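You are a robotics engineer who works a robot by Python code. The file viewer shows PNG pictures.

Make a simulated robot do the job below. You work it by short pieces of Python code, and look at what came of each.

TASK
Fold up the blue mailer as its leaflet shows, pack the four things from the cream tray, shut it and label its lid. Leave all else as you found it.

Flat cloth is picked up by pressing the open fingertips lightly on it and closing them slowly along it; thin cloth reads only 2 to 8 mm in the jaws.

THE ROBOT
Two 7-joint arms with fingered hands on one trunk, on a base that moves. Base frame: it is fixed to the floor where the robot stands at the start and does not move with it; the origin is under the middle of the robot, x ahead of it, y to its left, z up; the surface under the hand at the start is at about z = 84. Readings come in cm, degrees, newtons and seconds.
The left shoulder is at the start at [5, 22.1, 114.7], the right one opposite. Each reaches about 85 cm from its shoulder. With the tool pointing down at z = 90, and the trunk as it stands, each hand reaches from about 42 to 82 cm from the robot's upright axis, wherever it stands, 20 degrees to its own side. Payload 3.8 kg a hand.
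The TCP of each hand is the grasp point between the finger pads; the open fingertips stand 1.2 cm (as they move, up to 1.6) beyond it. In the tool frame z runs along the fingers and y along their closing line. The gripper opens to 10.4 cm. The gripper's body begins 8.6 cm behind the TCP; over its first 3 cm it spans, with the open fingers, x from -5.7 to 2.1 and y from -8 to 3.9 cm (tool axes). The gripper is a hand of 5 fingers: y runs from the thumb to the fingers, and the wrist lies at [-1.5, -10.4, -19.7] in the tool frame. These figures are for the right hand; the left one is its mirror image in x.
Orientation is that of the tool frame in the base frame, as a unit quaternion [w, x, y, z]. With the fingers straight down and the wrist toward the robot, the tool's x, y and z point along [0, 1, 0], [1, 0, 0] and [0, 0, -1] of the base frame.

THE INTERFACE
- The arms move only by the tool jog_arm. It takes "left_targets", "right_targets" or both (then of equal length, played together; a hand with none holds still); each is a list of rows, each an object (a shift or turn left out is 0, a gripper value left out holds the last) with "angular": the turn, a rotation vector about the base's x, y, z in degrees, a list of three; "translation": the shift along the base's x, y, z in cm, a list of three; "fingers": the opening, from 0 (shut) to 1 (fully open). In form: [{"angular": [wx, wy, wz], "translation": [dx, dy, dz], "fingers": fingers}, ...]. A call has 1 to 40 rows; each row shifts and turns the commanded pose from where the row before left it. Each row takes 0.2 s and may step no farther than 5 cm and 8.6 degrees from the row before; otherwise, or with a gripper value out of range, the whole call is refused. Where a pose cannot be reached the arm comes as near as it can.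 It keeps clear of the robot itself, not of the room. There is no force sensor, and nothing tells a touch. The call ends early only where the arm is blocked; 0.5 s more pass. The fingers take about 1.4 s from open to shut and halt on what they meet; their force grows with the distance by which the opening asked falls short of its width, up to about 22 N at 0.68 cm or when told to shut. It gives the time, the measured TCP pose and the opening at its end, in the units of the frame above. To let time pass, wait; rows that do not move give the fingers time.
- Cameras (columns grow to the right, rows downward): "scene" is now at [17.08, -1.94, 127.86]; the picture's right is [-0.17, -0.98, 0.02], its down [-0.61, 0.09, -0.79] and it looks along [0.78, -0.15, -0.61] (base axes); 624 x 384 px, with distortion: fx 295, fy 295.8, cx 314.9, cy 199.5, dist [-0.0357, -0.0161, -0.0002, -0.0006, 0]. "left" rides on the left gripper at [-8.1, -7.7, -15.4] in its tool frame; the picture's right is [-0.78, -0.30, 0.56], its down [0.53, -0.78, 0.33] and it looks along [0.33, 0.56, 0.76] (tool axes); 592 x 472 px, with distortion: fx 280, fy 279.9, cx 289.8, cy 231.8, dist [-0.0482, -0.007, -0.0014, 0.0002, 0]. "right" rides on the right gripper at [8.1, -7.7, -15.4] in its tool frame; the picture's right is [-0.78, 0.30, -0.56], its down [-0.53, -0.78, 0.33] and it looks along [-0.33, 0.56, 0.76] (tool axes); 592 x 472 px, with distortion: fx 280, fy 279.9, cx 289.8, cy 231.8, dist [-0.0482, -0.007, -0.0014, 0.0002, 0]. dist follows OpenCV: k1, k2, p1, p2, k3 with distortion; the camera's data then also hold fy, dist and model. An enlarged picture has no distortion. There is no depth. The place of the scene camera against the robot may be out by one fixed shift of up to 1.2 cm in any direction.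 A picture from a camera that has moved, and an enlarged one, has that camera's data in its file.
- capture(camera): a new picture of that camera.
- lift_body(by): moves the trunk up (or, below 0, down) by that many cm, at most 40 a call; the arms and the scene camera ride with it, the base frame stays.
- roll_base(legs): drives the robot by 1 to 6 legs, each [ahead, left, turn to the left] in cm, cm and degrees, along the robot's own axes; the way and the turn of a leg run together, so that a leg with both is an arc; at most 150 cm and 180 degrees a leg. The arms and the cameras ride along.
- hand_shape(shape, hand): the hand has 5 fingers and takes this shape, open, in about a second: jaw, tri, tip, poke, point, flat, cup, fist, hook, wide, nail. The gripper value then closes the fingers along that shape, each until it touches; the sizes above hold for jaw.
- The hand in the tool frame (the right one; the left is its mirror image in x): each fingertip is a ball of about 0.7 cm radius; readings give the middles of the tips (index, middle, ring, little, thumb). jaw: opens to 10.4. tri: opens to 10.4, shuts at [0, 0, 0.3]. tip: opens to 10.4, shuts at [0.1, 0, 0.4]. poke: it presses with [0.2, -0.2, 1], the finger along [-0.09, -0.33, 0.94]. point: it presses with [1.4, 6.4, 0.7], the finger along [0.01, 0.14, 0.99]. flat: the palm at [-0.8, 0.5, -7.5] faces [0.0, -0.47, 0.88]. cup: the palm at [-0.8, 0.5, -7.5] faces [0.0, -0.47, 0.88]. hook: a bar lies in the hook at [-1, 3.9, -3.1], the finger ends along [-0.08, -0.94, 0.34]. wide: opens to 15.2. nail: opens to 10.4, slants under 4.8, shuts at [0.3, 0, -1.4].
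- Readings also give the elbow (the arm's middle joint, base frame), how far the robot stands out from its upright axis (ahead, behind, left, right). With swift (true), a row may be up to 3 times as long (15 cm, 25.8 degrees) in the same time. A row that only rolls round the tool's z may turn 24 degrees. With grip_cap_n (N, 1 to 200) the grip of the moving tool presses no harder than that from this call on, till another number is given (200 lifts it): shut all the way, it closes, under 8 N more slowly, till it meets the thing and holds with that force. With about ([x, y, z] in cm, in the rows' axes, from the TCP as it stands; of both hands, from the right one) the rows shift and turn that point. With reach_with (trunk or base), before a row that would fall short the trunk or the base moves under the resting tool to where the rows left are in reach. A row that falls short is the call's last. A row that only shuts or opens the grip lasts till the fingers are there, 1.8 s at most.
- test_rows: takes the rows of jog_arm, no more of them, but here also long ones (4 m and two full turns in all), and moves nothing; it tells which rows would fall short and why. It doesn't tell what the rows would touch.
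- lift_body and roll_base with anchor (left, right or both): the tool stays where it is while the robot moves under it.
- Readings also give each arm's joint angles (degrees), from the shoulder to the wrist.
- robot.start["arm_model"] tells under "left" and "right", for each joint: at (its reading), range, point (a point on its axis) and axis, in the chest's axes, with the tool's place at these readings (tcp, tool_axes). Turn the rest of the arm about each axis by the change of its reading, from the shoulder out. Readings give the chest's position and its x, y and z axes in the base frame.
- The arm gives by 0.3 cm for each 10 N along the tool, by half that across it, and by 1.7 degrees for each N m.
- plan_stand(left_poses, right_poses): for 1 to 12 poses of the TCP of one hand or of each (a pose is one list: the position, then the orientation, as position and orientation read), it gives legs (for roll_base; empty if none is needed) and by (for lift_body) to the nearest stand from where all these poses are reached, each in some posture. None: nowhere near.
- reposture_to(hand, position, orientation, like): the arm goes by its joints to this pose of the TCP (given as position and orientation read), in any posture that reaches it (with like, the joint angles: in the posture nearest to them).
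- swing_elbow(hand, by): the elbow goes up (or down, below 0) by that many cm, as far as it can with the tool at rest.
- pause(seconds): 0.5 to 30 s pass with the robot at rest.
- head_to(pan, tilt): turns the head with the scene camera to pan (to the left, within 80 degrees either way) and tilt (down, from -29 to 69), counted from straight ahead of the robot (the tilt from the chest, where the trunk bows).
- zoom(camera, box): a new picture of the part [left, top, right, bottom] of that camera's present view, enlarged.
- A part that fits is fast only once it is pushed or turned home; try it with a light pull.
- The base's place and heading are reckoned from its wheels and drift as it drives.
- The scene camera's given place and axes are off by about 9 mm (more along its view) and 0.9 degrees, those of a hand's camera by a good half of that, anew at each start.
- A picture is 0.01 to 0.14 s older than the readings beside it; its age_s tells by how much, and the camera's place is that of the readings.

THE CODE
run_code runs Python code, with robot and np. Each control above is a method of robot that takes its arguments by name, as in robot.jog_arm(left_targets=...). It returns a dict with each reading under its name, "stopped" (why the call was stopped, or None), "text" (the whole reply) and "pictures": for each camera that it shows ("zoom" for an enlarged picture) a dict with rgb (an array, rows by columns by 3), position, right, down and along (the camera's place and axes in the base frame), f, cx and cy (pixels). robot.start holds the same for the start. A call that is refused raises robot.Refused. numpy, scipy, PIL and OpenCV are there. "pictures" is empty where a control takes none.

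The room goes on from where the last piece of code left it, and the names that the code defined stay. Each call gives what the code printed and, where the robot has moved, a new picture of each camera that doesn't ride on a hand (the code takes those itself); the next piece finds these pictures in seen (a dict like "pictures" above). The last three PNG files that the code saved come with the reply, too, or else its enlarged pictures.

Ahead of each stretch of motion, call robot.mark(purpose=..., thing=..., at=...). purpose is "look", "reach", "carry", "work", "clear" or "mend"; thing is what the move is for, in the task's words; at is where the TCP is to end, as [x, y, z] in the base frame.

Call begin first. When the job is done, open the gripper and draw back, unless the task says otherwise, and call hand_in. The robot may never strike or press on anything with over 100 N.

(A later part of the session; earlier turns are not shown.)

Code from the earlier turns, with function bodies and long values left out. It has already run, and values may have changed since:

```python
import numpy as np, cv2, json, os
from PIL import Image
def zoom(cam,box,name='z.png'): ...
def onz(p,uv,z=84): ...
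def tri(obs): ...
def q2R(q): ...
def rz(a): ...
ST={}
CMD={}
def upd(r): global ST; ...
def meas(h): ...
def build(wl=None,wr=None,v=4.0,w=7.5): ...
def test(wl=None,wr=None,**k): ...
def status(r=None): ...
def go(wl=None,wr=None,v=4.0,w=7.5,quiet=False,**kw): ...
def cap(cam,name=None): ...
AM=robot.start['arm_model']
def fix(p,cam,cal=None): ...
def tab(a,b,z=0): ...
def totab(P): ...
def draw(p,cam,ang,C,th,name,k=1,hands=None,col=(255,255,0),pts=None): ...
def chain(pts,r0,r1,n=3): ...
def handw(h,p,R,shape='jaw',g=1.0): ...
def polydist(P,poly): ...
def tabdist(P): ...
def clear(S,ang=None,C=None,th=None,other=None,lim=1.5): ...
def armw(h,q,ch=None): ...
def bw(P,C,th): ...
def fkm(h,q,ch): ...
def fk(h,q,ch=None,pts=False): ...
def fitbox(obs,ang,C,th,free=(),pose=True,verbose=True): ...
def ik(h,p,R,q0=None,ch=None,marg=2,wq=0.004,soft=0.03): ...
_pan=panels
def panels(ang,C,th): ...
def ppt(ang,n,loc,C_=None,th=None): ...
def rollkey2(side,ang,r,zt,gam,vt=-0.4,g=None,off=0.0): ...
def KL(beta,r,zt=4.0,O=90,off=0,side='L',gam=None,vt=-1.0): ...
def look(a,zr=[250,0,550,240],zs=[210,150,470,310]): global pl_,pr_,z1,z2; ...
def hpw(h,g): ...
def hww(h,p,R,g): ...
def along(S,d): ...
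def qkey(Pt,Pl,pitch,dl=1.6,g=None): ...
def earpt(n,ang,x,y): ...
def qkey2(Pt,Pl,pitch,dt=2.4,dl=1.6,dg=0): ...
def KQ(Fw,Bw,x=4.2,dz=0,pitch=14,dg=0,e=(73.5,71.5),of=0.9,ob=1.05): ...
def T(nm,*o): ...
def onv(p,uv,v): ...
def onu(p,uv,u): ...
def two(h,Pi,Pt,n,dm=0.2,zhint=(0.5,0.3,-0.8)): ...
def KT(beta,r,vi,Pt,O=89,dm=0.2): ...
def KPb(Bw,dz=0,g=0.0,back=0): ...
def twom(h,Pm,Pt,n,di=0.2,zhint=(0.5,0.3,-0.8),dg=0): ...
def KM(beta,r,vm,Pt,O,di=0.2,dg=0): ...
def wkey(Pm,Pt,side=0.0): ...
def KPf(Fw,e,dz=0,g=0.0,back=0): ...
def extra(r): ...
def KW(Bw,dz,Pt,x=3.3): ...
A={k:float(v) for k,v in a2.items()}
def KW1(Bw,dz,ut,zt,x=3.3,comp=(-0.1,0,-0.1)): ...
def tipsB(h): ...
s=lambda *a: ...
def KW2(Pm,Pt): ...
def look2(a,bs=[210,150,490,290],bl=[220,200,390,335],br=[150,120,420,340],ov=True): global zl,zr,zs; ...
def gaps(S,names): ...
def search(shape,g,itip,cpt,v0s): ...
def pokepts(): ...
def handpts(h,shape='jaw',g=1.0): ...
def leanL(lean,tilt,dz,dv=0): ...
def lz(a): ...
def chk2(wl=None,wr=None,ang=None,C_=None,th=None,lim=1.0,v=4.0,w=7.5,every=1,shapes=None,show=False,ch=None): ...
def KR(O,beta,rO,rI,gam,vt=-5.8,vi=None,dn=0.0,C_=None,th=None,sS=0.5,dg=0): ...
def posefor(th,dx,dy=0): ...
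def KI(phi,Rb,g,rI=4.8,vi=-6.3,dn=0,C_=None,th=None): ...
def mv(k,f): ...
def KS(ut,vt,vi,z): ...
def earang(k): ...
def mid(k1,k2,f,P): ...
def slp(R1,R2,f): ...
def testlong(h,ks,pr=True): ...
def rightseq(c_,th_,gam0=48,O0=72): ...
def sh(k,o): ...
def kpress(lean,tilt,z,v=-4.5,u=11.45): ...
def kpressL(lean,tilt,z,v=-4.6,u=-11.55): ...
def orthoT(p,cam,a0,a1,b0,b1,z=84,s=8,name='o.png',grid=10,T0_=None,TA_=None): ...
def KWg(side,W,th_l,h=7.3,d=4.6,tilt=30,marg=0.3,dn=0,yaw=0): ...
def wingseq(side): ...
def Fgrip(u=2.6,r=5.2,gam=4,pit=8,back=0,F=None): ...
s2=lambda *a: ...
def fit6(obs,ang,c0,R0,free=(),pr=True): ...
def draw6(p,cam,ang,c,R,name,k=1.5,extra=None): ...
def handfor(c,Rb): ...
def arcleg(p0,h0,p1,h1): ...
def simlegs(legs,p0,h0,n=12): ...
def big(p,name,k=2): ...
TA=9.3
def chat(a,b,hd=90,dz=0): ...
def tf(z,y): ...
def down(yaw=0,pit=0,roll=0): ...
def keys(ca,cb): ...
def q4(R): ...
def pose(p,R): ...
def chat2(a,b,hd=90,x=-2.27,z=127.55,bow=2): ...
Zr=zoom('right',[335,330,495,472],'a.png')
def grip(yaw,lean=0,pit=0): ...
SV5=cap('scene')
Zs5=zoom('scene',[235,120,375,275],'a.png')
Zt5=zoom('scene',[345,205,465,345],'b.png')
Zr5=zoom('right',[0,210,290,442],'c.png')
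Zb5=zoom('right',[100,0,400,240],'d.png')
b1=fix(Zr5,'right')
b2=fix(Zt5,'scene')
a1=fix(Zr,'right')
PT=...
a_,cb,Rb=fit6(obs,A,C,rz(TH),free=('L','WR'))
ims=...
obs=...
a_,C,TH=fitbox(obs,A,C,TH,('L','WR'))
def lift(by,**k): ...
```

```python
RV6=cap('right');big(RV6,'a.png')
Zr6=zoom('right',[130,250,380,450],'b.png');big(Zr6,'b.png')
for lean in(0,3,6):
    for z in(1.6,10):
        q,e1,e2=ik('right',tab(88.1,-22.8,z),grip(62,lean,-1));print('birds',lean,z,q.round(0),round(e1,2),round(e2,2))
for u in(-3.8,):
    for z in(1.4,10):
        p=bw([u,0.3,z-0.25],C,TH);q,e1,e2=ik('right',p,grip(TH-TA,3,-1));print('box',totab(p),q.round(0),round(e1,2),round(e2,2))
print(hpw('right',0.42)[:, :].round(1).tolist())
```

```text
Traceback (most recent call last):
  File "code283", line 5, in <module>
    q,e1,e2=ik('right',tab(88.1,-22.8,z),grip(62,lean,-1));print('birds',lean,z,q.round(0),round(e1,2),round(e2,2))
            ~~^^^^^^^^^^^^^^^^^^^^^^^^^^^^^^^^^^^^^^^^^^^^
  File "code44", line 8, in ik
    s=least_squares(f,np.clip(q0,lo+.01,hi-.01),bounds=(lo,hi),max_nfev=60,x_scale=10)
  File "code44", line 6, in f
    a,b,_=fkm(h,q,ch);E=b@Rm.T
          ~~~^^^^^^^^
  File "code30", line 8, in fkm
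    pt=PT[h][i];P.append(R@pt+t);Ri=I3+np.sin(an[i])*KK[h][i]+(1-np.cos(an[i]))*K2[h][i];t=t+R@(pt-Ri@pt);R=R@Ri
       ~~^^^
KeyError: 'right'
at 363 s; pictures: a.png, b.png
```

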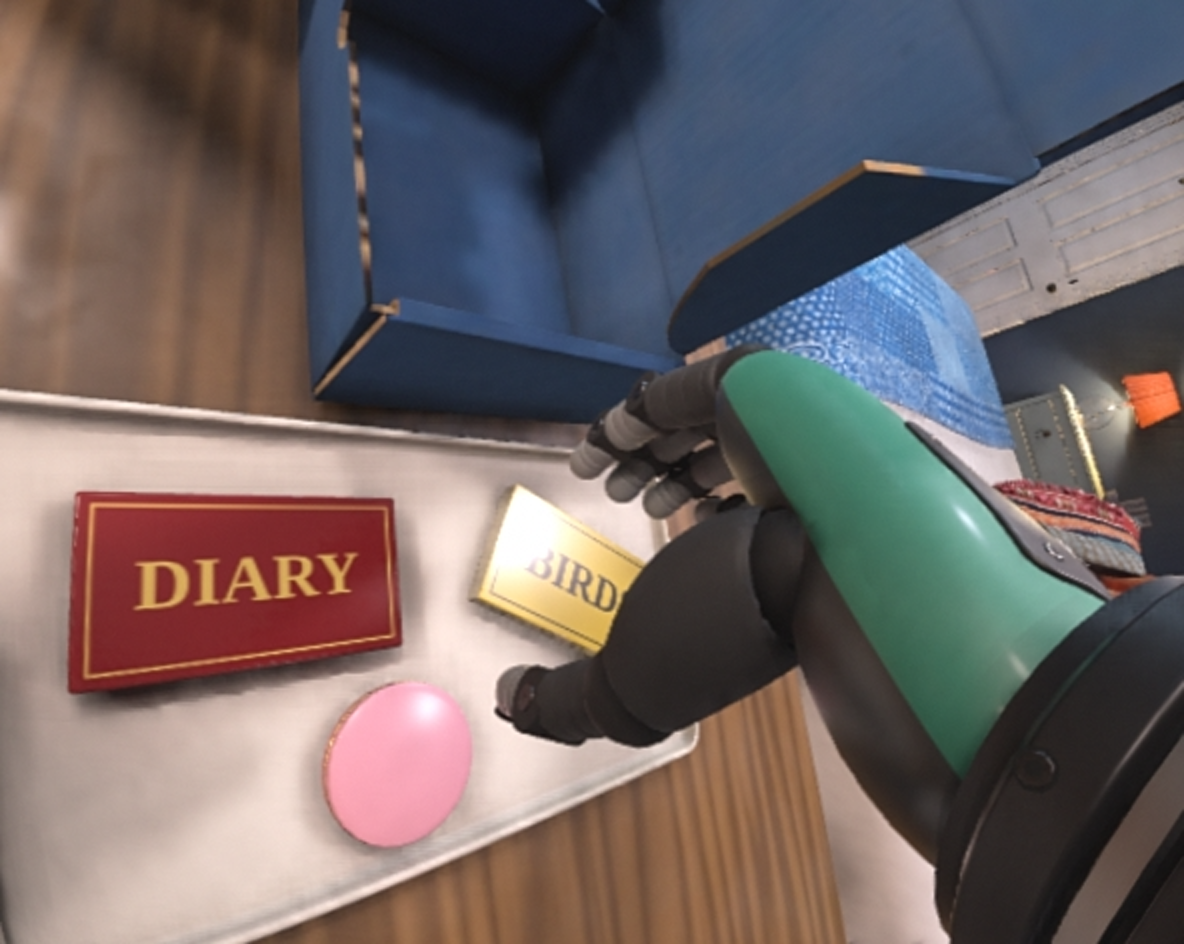

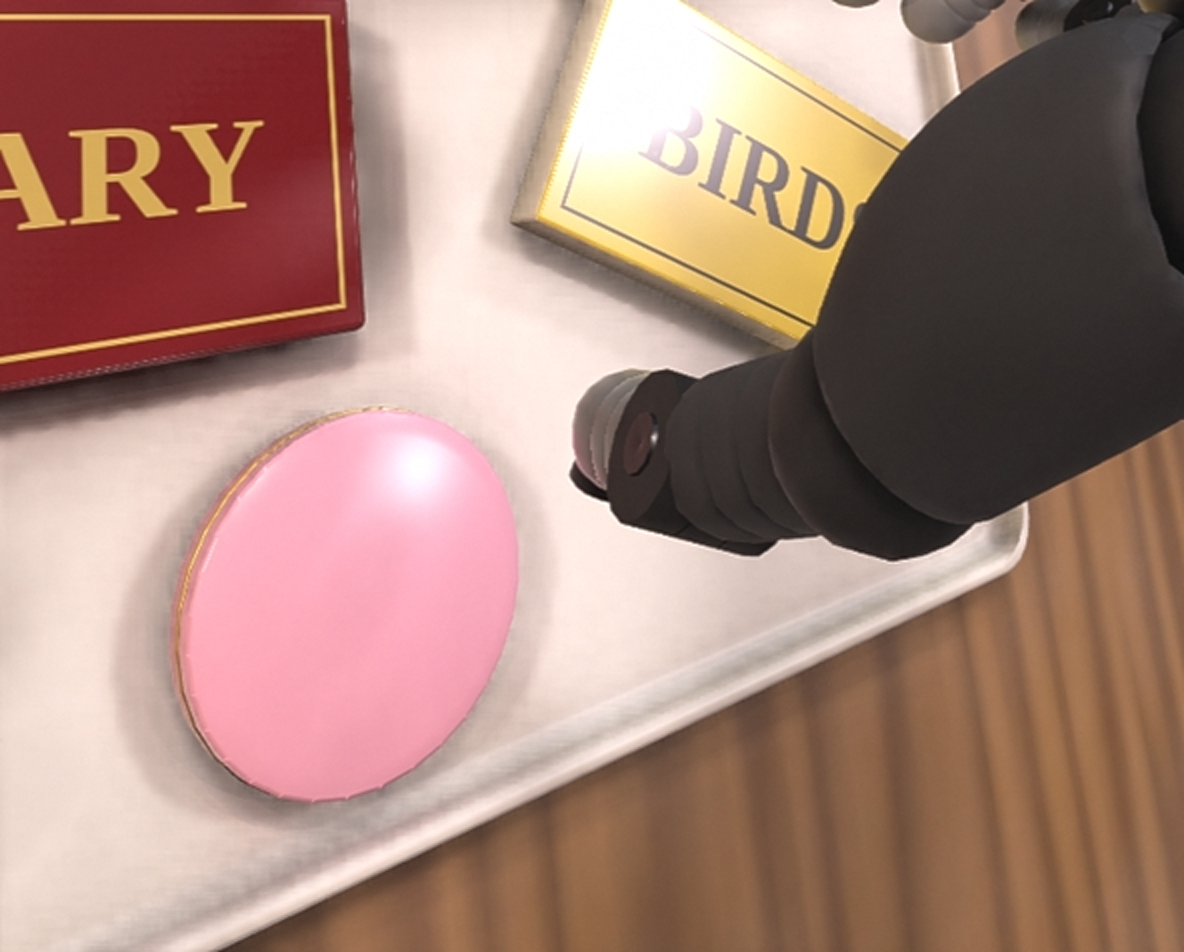

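```python
print(AM['right'].keys())
PT={h:np.array(AM[h]['point'],float) for h in('left','right')}
for h in('left','right'): print(fk(h,ST[h+'_joint angles'])[0]-meas(h)[0])
import types,builtins
used=set()
def names(co):
    n=set(co.co_names)
    for c in co.co_consts:
        if isinstance(c,types.CodeType): n|=names(c)
    return n
G=globals()
for f in [go,build,chk2,clear,ik,fk,fkm,armw,handw,hww,hpw,handpts,panels,_pan,ppt,fitbox,fit6,draw,draw6,fix,tabdist,polydist,chain,slp,q2R]:
    used|={n for n in names(f.__code__) if n in G and not callable(G[n]) and not isinstance(G[n],types.ModuleType)}
print(used)
for lean in(0,3,6):
    for z in(1.6,10):
        q,e1,e2=ik('right',tab(88.1,-22.8,z),grip(62,lean,-1));print('birds',lean,z,q.round(0),round(e1,2),round(e2,2))
for z in(1.4,10):
    p=bw([-3.8,0.3,z-0.25],C,TH);q,e1,e2=ik('right',p,grip(TH-TA,3,-1));print('box',totab(p),q.round(0),round(e1,2),round(e2,2))
b3=fix(Zr6,'right')
for k,v in {'dFR':[(b1,(683,408)),(b3,(345,306)),(a1,(601,571))],'dFL':[(b1,(683,241)),(b3,(329,16)),(a1,(379,393))],'bNR':[(b1,(826,348)),(b3,(562,207)),(a1,(497,263))],'bNRbot':[(b3,(512,222)),(a1,(460,318))],'bNRtop':[(b3,(535,220)),(a1,(505,297))]}.items():
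    X,e=tri([(p,s2(*u)) for p,u in v]);print(k,totab(X),e)
```

```text
dict_keys(['at', 'range', 'point', 'axis', 'slides', 'tcp', 'tool_axes'])
[-0.18 -0.07 -0.12]
[ 0.05 -0.04  0.01]
{'K2', 'CAL', 'x', 'c_', 'HV', 'STAND', 'CMD', 'PT', 'AM', 'robot', 'HU', 'ST', 'C', 'I3', 'GW', 'PK', 'ANG0', 'r_', 'TH', 'A', 'KK'}
birds 0 1.6 [ 84.   7. -34.  13.  67. -70. -69.] 0.23 0.94
birds 0 10 [ 89.   9. -35.  19.  67. -78. -61.] 0.04 0.15
birds 3 1.6 [ 79.  10. -36.  24.  67. -70. -64.] 0.02 0.09
birds 3 10 [ 84.  13. -36.  32.  67. -78. -56.] 0.01 0.05
birds 6 1.6 [ 75.  13. -37.  34.  66. -69. -60.] 0.01 0.04
birds 6 10 [ 81.  15. -37.  40.  66. -77. -54.] 0.01 0.03
box [[ 63.78 -26.66   1.4 ]] [ 75. -12. -57.  40.  19. -70.  45.] 0.01 0.03
box [[ 63.78 -26.66  10.  ]] [ 82. -11. -54.  45.  23. -79.  43.] 0.0 0.03
dFR [[ 88.99 -32.24   1.7 ]] [0.13, 0.13, 0.01]
dFL [[ 84.06 -32.11   1.7 ]] [0.09, 0.09, 0.01]
bNR [[ 87.86 -27.77   1.62]] [0.14, 0.09, 0.06]
bNRbot [[ 87.92 -28.32   0.66]] [0.02, 0.02]
bNRtop [[ 87.93 -28.33   1.6 ]] [0.03, 0.03]
at 363 s; pictures: none, as the robot has not moved
```

```python
Rg=grip(62,4,1.2);pb=tab(88.15,-22.4,0)+Rg.apply([0.5,0,0])*[1,1,0]
wr=[(pb+[0,0,5.5],Rg,0.46),(pb+[0,0,2.8],Rg,0.46,2)]
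chk2(None,wr,lim=2)
robot.mark(purpose='reach',thing='bird book',at=[float(v) for v in pb+[0,0,1.7]])
go(None,wr,v=3)
def tipsT(h='right'): p,R=meas(h);return totab(p+R.apply(ST[h+'_fingertips']))
print(tipsT())
RV7=cap('right');Zr7=zoom('right',[190,170,400,400],'a.png');big(Zr7,'a.png')
Zs7=zoom('scene',[350,130,450,200],'b.png');big(Zs7,'b.png')
```

```text
3 right [116.4   6.8  86.8] [ 76.  14. -36.  33.  69. -71. -61.] table:1.8(thumb9)
left [ 65.04 -48.27  78.56] err [-0.38  0.19 -0.51] rot err [-0.1 -0.   0. ] w 0.0 J [15.0, 110.5, -95.2, 129.9, -74.9, -70.3, 159.1] elb [62.02, -69.6, 122.03]
right [116.22   6.76  86.88] err [-0.19 -0.03  0.08] rot err [-0.2  0.1 -0.2] w 7.09 J [76.3, 13.6, -36.1, 33.4, 68.7, -70.6, -60.4] elb [134.0, -28.79, 106.21]
t 364.6 chest [112.2, -64.22, 115.11] base [112.43, -65.19, 99.1] stopped None
[[ 83.76 -21.41   2.52]
 [ 84.58 -19.89   2.68]
 [ 85.31 -18.48   3.08]
 [ 85.92 -17.3    4.33]
 [ 91.41 -24.87   2.51]]
at 365 s; pictures: scene, a.png, b.png
```

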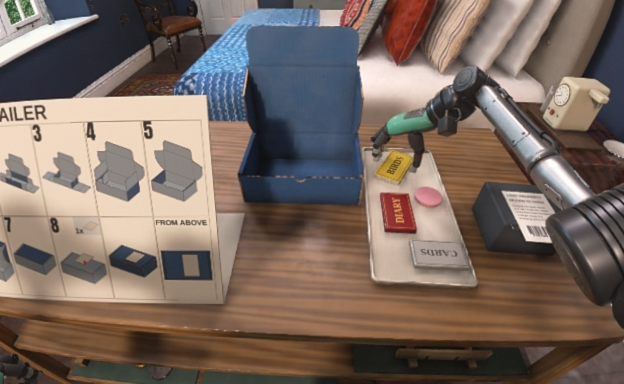

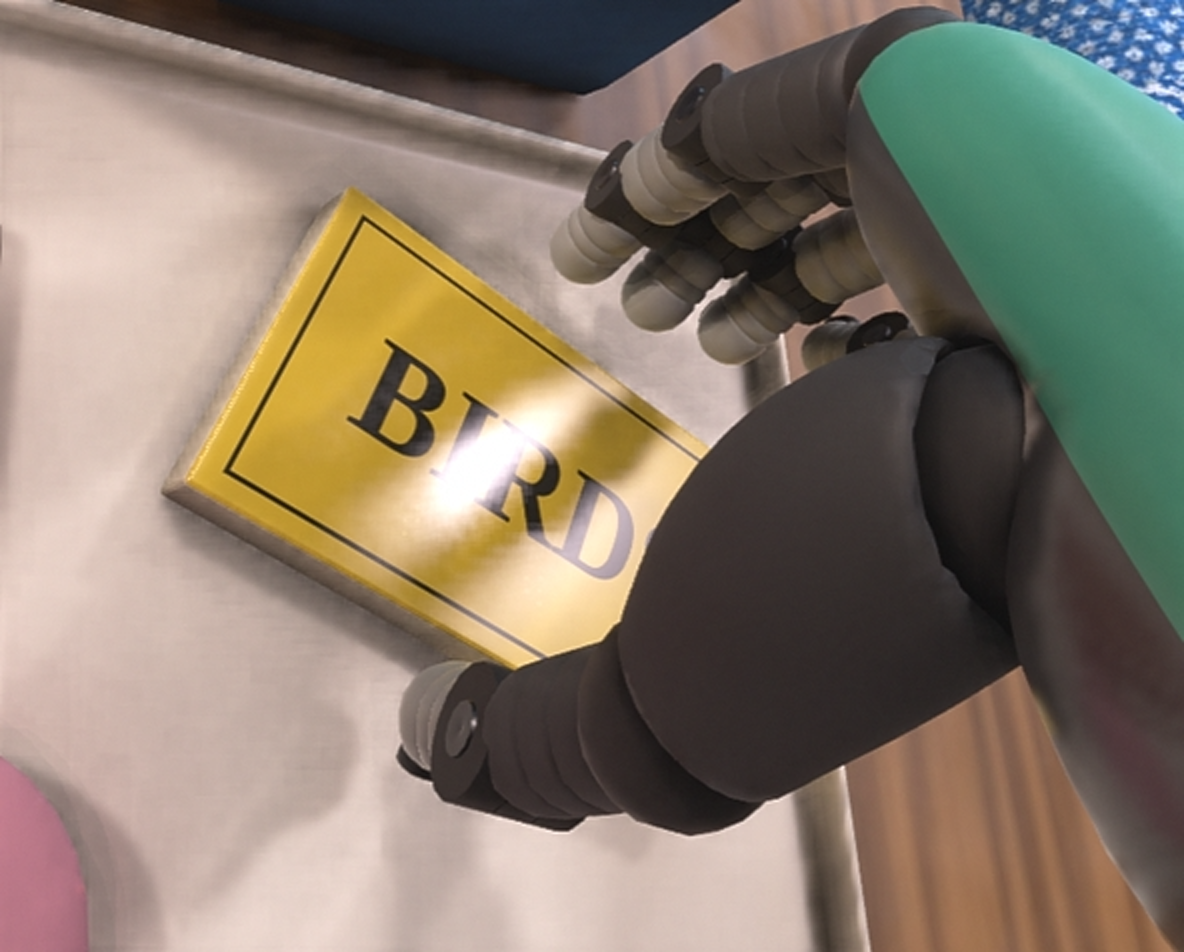

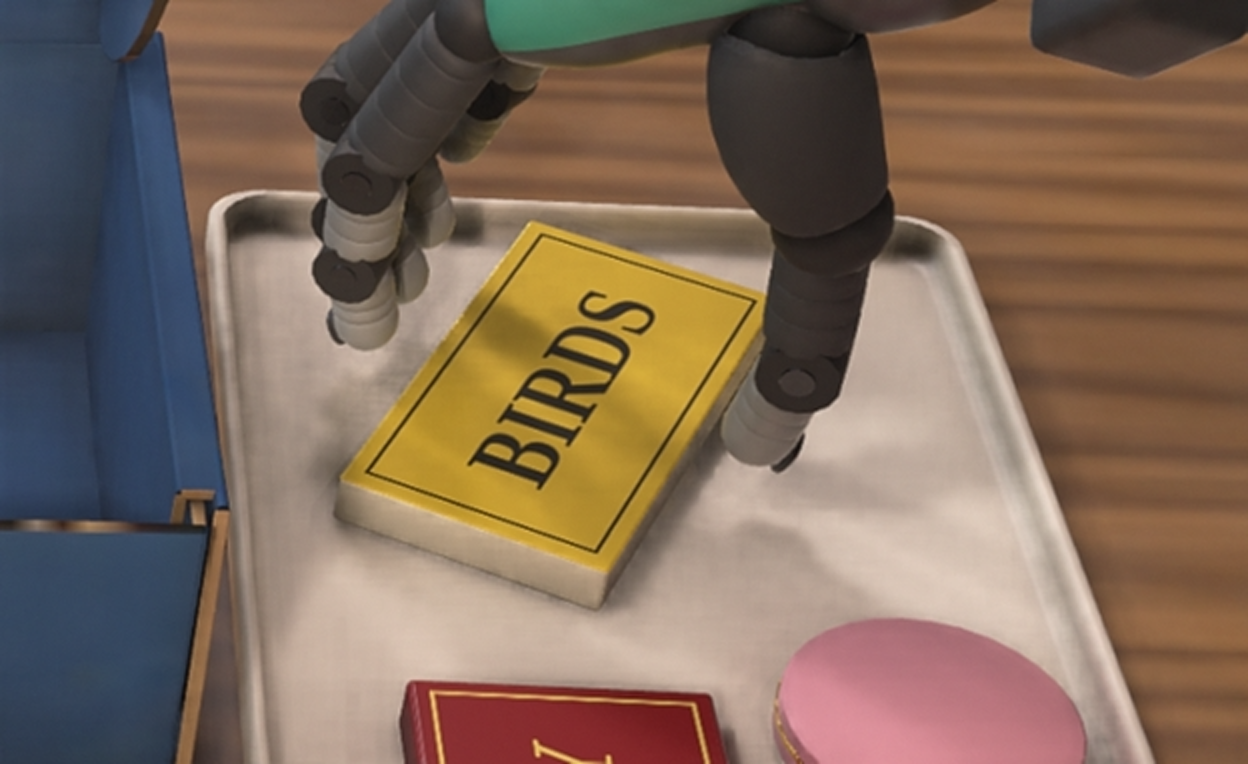

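```python
CMD['left'][0]=meas('left')[0]
b4=fix(Zr7,'right');print(totab(onz(b4,[s2(349,186),s2(188,483),s2(515,668),s2(706,446)],85.6)));X,e=tri([(b4,s2(226,471)),(a1,s2(497,263))]);print(totab(X),e)
X,e=tri([(b4,s2(164,492)),(a1,s2(460,318))]);print(totab(X),e)
go(None,[(pb+[0,0,1.5],Rg,0.45,3)]);print(tipsT())
```

```text
[[ 83.23 -25.74   1.6 ]
 [ 88.19 -28.37   1.6 ]
 [ 91.06 -23.06   1.6 ]
 [ 87.37 -18.11   1.6 ]]
[[ 87.96 -27.72   1.55]] [0.09, 0.09]
[[ 88.11 -28.26   0.52]] [0.07, 0.07]
left [ 65.04 -48.31  78.56] err [ 0.   -0.04  0.  ] rot err [-0.1 -0.   0. ] w 0.0 J [15.0, 110.5, -95.2, 129.9, -74.9, -70.3, 159.1] elb [62.02, -69.6, 122.03]
right [116.36   6.82  85.69] err [-0.05  0.03  0.19] rot err [-0.2  0.1 -0.2] w 7.09 J [75.9, 12.9, -36.0, 31.6, 68.6, -69.3, -61.8] elb [133.61, -28.86, 105.92]
t 365.5 chest [112.2, -64.27, 115.12] base [112.43, -65.19, 99.1] stopped None
[[ 83.91 -21.36   1.3 ]
 [ 84.72 -19.85   1.49]
 [ 85.45 -18.44   1.89]
 [ 86.07 -17.26   3.14]
 [ 91.6  -24.75   1.23]]
at 366 s; pictures: scene
```

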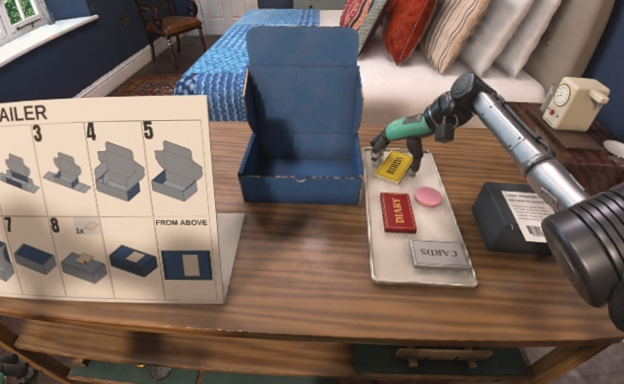

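```python
go(None,[(None,None,0.0,1)],grip_cap_n=10);print(tipsT())
Zr7=zoom('right',[190,170,400,400],'a.png');big(Zr7,'a.png')
Zs7=zoom('scene',[350,130,450,200],'b.png');big(Zs7,'b.png')
```

```text
left [ 65.04 -48.3   78.55] err [ 0.   -0.03 -0.01] rot err [-0.1 -0.   0. ] w 0.0 J [15.0, 110.5, -95.2, 129.9, -74.9, -70.3, 159.1] elb [62.02, -69.6, 122.03]
right [116.39   6.81  85.67] err [-0.02  0.02  0.17] rot err [-0.  -0.1 -0.2] w 5.34 J [75.9, 12.9, -36.1, 31.7, 68.5, -69.4, -61.8] elb [133.61, -28.86, 105.92]
t 366.8 chest [112.2, -64.26, 115.11] base [112.42, -65.19, 99.1] stopped None
[[ 84.99 -21.86   1.24]
 [ 85.8  -20.43   1.42]
 [ 86.74 -19.1    1.83]
 [ 86.04 -17.21   3.34]
 [ 91.38 -24.65   1.32]]
at 367 s; pictures: scene, a.png, b.png
```

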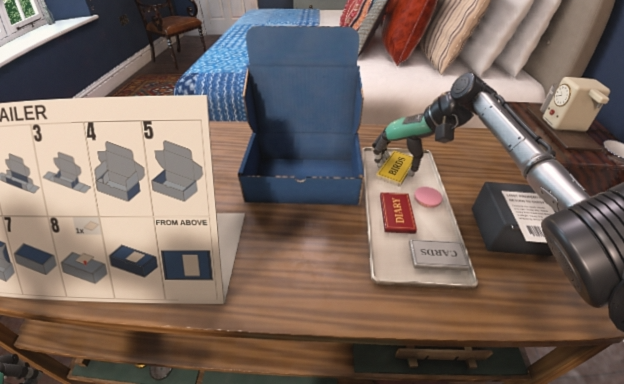

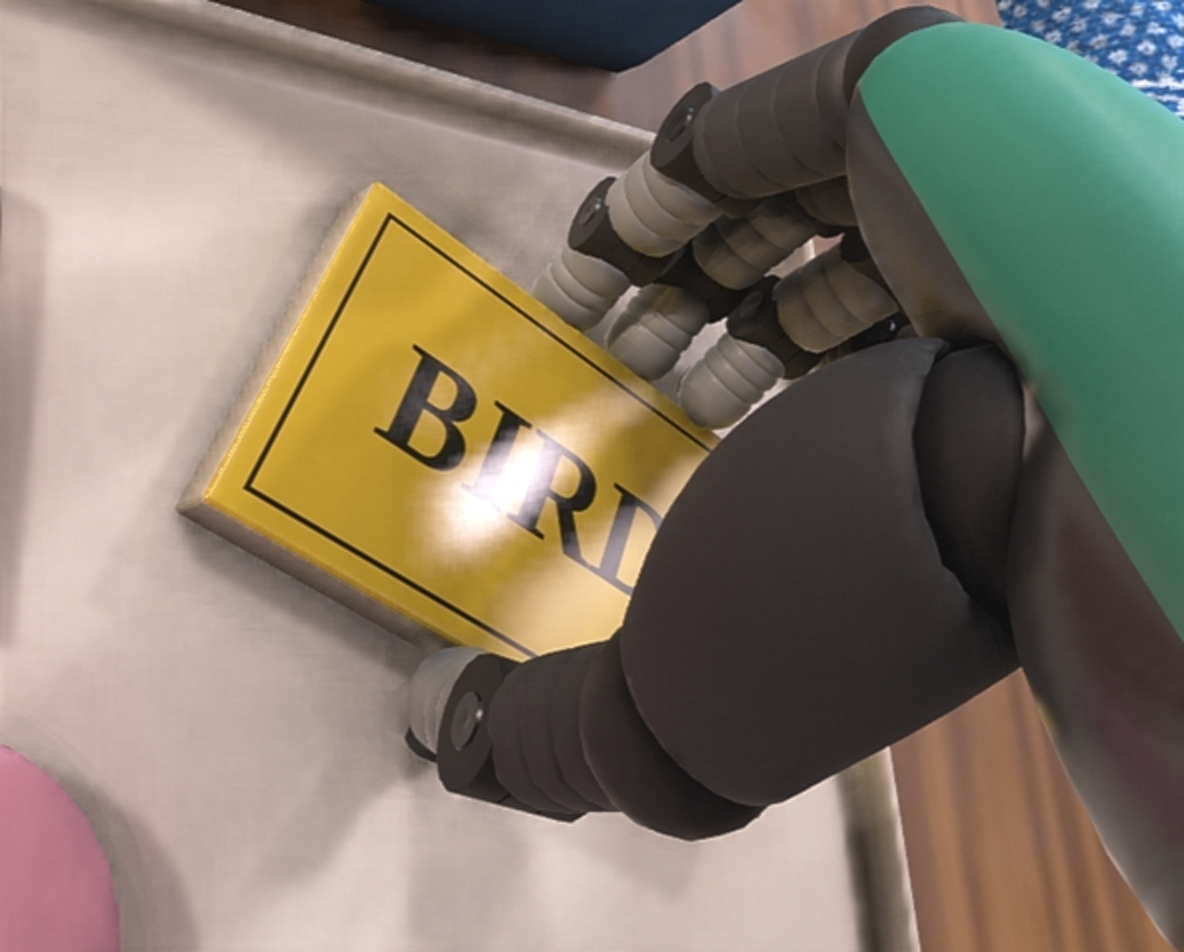

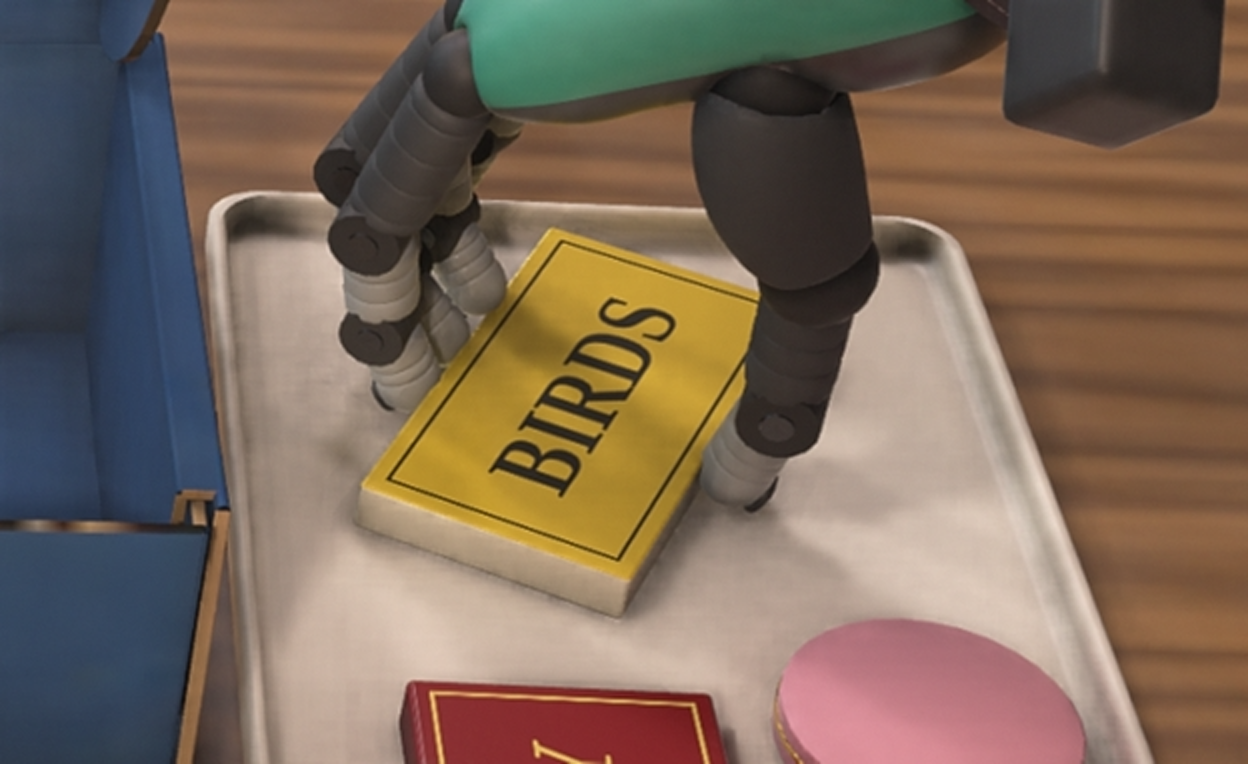

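```python
A.update(L=4,WR=87.5);yb=TH-TA
def inbox(u,v,z): return bw([u,v,z-0.25],C,TH)     # z over the table
Rp=grip(yb,4,1.2);UB=-3.6-0.5
CMD['right'][2]=0.0
def chkg(wr,g,**k):
    keep=CMD['right'][2];CMD['right'][2]=g;chk2(None,[(w[0],w[1],g,*w[3:]) for w in wr],**k);CMD['right'][2]=keep
wr=[(pb+[0,0,4.5],Rg,0,2),(tab(86.5,-29.5,10),grip(38,4,1.2),0),(inbox(10,-7,11),grip(14,4,1.2),0),(inbox(2,-5.5,11),Rp,0),(inbox(UB,-0.2,10),Rp,0)]
wd=[(inbox(UB,0,4),Rp,0,3),(inbox(UB,0,1.4),Rp,0,3)]
chkg(wr+wd,0.42,lim=2.2);test(None,wr+wd)
```

```text
0 right [116.4   6.8  87. ]  table:2.0(thumb9)
6 right [114.1  -1.4  94.2]  WR:2.1(idx3)
7 right [112.1  -2.7  94.5]  WR:1.6(idx3) OR:1.7(idx9) SR:1.6(idx9) IR:2.0(idx9)
8 right [110.1  -4.1  94.8]  WR:1.7(mid3) OR:2.0(mid9) SR:1.9(mid9) IR:2.0(idx9)
10 right [105.4  -5.4  95. ]  WR:1.9(lit3)
12 right [100.   -5.5  95. ]  board:1.9(cam)
13 right [97.7 -4.1 94.7]  board:1.1(cam) F:2.0(thumb9)
14 right [95.3 -2.8 94.3]  board:2.1(cam)
19 right [93.  -1.2 87.1]  table:2.1(thumb9) bot:1.9(thumb9)
20 right [93.  -1.2 86.3]  table:1.2(thumb9) bot:1.0(thumb9)
21 right [93.  -1.2 85.4] [ 74. -11. -60.  44.  18. -70.  48.] table:0.4(thumb9) bot:0.1(thumb9)
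22 rows: every row is in reach
right fingertips at the last pose, as now bent (base frame): [[91.7, 1.7, 85.0], [93.4, 2.0, 85.2], [95.0, 2.1, 85.6], [96.1, 3.8, 87.1], [93.6, -5.1, 85.0]]
at 367 s; pictures: scene
```

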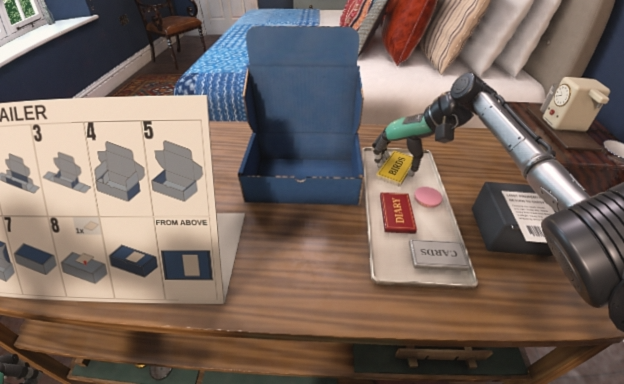

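```python
wr=[(pb+[0,0,4.5],Rg,0,2),(tab(87,-30.5,10.5),grip(38,4,1.2),0),(inbox(11,-8,11),grip(14,4,1.2),0),(inbox(3,-6,11),grip(yb+3,4,1.2),0),(inbox(-0.5,-1,10.5),Rp,0),(inbox(UB,0,7),Rp,0)]
wd=[(inbox(UB,0,3),Rp,0,2)]
chkg(wr+wd,0.42,lim=2.0)
robot.mark(purpose='carry',thing='bird book',at=[float(v) for v in inbox(UB,0,1.4)])
go(None,wr+wd,v=3.5)
RV8=cap('right');draw(RV8,'right',A,C,TH,'a.png',k=2)
Zs8=zoom('scene',[220,90,400,215],'b.png');big(Zs8,'b.png')
```

```text
0 right [116.4   6.8  87. ]  table:2.0(thumb9)
8 right [111.2  -4.9  94.9]  SR:2.0(idx9)
13 right [98.9 -3.6 94.8]  F:1.9(thumb9)
18 right [93.  -1.2 87. ] [ 74. -12. -56.  45.  16. -72.  46.] table:2.0(thumb9) bot:1.7(thumb9)
left [ 65.03 -48.27  78.54] err [-0.01  0.   -0.02] rot err [-0.1 -0.   0. ] w 0.0 J [15.0, 110.4, -95.2, 129.8, -74.8, -70.3, 159.1] elb [62.02, -69.6, 122.03]
right [92.85 -1.25 87.05] err [-0.12 -0.02  0.05] rot err [ 0.3  0.1 -0.1] w 5.15 J [82.5, -7.9, -76.0, 45.0, 34.7, -68.8, 54.4] elb [122.27, -30.83, 107.75]
t 371.1 chest [112.18, -64.24, 115.16] base [112.43, -65.19, 99.1] stopped None
at 371 s; pictures: scene, a.png, b.png
```

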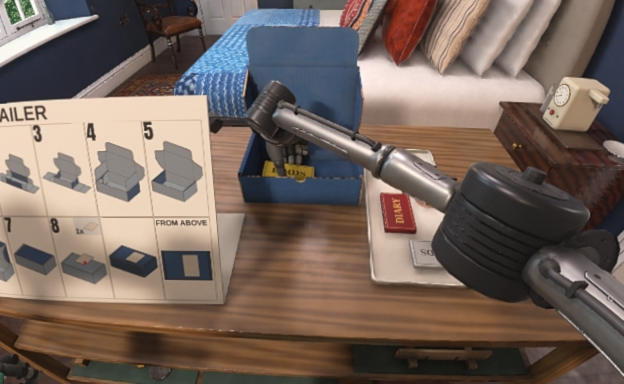

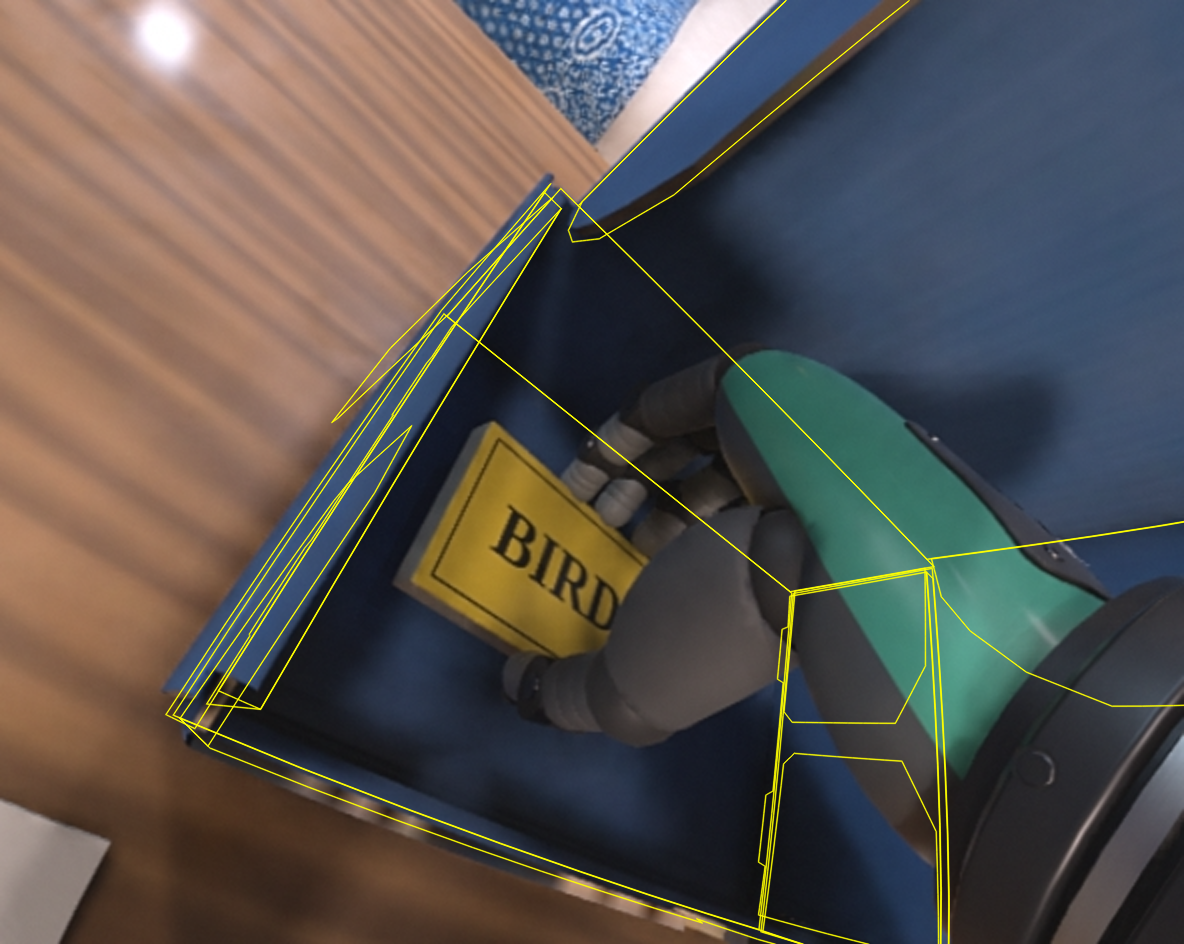

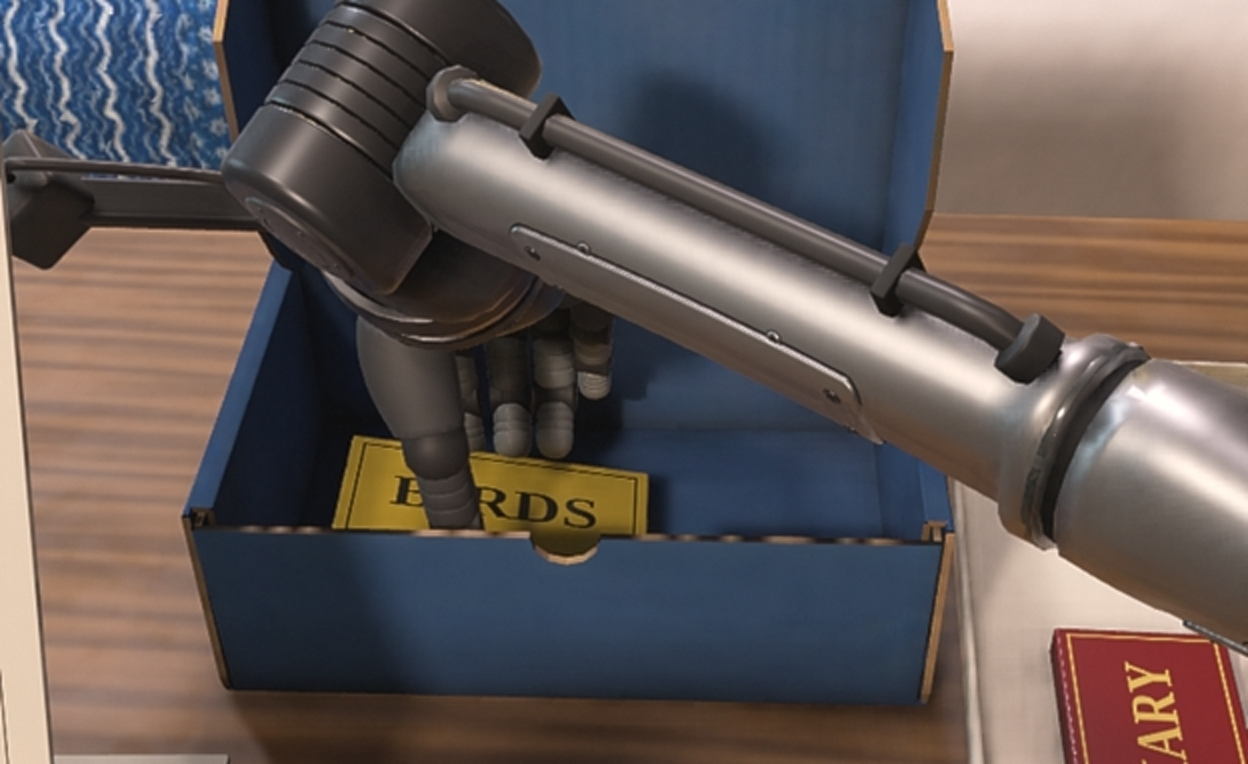

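```python
go(None,[(inbox(UB,0,1.4),Rp,0,2)]);print(tipsT())
Rd=grip(88.8,0,0.8);pd=tab(86.6,-36.8,0)+Rd.apply([0.25,0,0])*[1,1,0]
out=[(inbox(UB,0,7),Rp,0.45,2),(inbox(-0.5,-1,10.5),Rp,0.45),(inbox(3,-6,11),grip(yb+8,3,1),0.45),(inbox(12,-9.5,11),grip(45,2,1),0.45),(pd+[0.8,0,8],grip(80,0,0.8),0.445),(pd+[0,0,2.9],Rd,0.445,2)]
keep=CMD['right'][2];CMD['right'][2]=0.45;chk2(None,out+[(pd+[0,0,1.6],Rd,0.445)],lim=1.8);CMD['right'][2]=keep;test(None,out)
```

```text
left [ 65.04 -48.5   78.66] err [ 0.   -0.23  0.1 ] rot err [0. 0. 0.] w 0.0 J [15.0, 110.3, -95.2, 129.8, -74.8, -70.3, 159.1] elb [61.89, -69.62, 121.92]
right [92.78 -1.16 85.9 ] err [-0.19  0.07  0.5 ] rot err [0.7 0.  0. ] w 5.13 J [83.1, -8.0, -80.4, 44.1, 37.2, -66.4, 56.3] elb [122.03, -30.58, 107.66]
t 371.9 chest [112.24, -64.42, 115.2] base [112.42, -65.19, 99.1] stopped None
[[ 62.69 -23.86   1.51]
 [ 64.37 -23.89   1.63]
 [ 66.01 -24.26   2.16]
 [ 67.25 -22.5    3.64]
 [ 63.48 -30.68   1.54]]
11 right [112.1  -7.5  94.4]  F:1.6(idx9) OR:1.8(mid9) SR:1.5(mid9) IR:1.6(mid9)
12 right [113.6  -7.5  93.8]  F:0.9(idx9) eFR:1.3(mid9) OR:1.0(mid9) SR:0.9(mid9) IR:1.3(idx9)
13 right [115.2  -7.5  93.2]  F:1.0(idx9) eFR:1.2(idx9) OR:1.0(mid9) SR:1.0(mid9) IR:1.7(mid9)
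17 right [117.4  -7.4  86.9]  OR:1.7(ring3)
18 right [117.4  -7.4  85.6] [ 71.  38. -62.  72. 100. -75. -64.] table:0.6(mid9) OR:1.7(ring3)
18 rows: every row is in reach
right fingertips at the last pose, as now bent (base frame): [[114.4, -8.4, 86.5], [114.1, -6.7, 86.5], [114.4, -5.1, 86.9], [112.4, -3.8, 88.2], [121.0, -6.8, 86.5]]
at 372 s; pictures: scene
```

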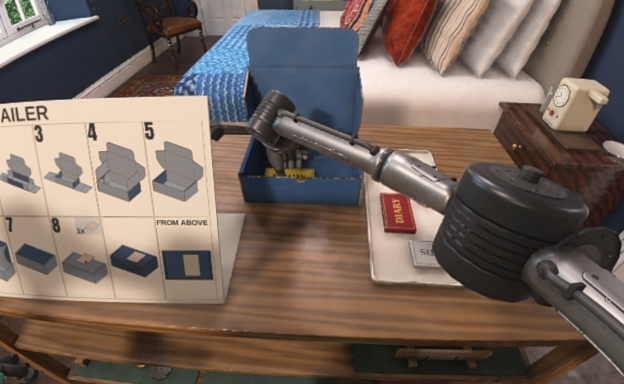

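```python
robot.mark(purpose='clear',thing='bird book',at=[float(v) for v in inbox(-0.5,-1,10.5)])
out=[(inbox(UB,0,1.7),Rp,0.45,1),(inbox(UB,0,1.9),Rp,0.45,1),(inbox(UB,0,7),Rp,0.45,2),(inbox(-0.5,-1,10.5),Rp,0.45),(inbox(3,-6,11),grip(yb+8,3,1),0.45),(inbox(12,-10,11.3),grip(45,2,1),0.45),(pd+[0.8,-0.5,9.8],grip(80,0,0.8),0.445),(pd+[0,0,2.9],Rd,0.445,3)]
go(None,[(inbox(UB,0,1.7),Rp,0.45,1),(None,None,0.45,1)]+out[2:4],quiet=True)
RV9=cap('right')
robot.mark(purpose='reach',thing='diary',at=[float(v) for v in pd+[0,0,1.6]])
go(None,out[4:]);print(tipsT())
Zr9=zoom('right',[190,170,400,400],'a.png');big(Zr9,'a.png')
Zs9=zoom('scene',[230,130,450,265],'b.png');big(Zs9,'b.png');draw(RV9,'right',A,C,TH,'c.png',k=2)
```

```text
left [ 65.07 -48.27  78.55] err [ 0.03  0.   -0.01] rot err [-0.1 -0.   0. ] w 0.0 J [15.0, 110.5, -95.2, 129.9, -74.9, -70.3, 159.1] elb [61.8, -69.39, 122.1]
right [117.34  -7.33  86.92] err [-0.07  0.11  0.02] rot err [-0.2  0.1  0.1] w 6.82 J [78.1, 40.7, -71.9, 73.3, 108.0, -71.6, -64.4] elb [146.16, -31.59, 107.1]
t 377.0 chest [112.26, -64.14, 115.12] base [112.43, -65.19, 99.1] stopped None
[[ 82.45 -37.43   2.57]
 [ 82.63 -35.7    2.59]
 [ 82.47 -34.12   2.99]
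 [ 82.7  -32.69   4.17]
 [ 90.6  -37.     2.59]]
at 377 s; pictures: scene, a.png, b.png, c.png
```

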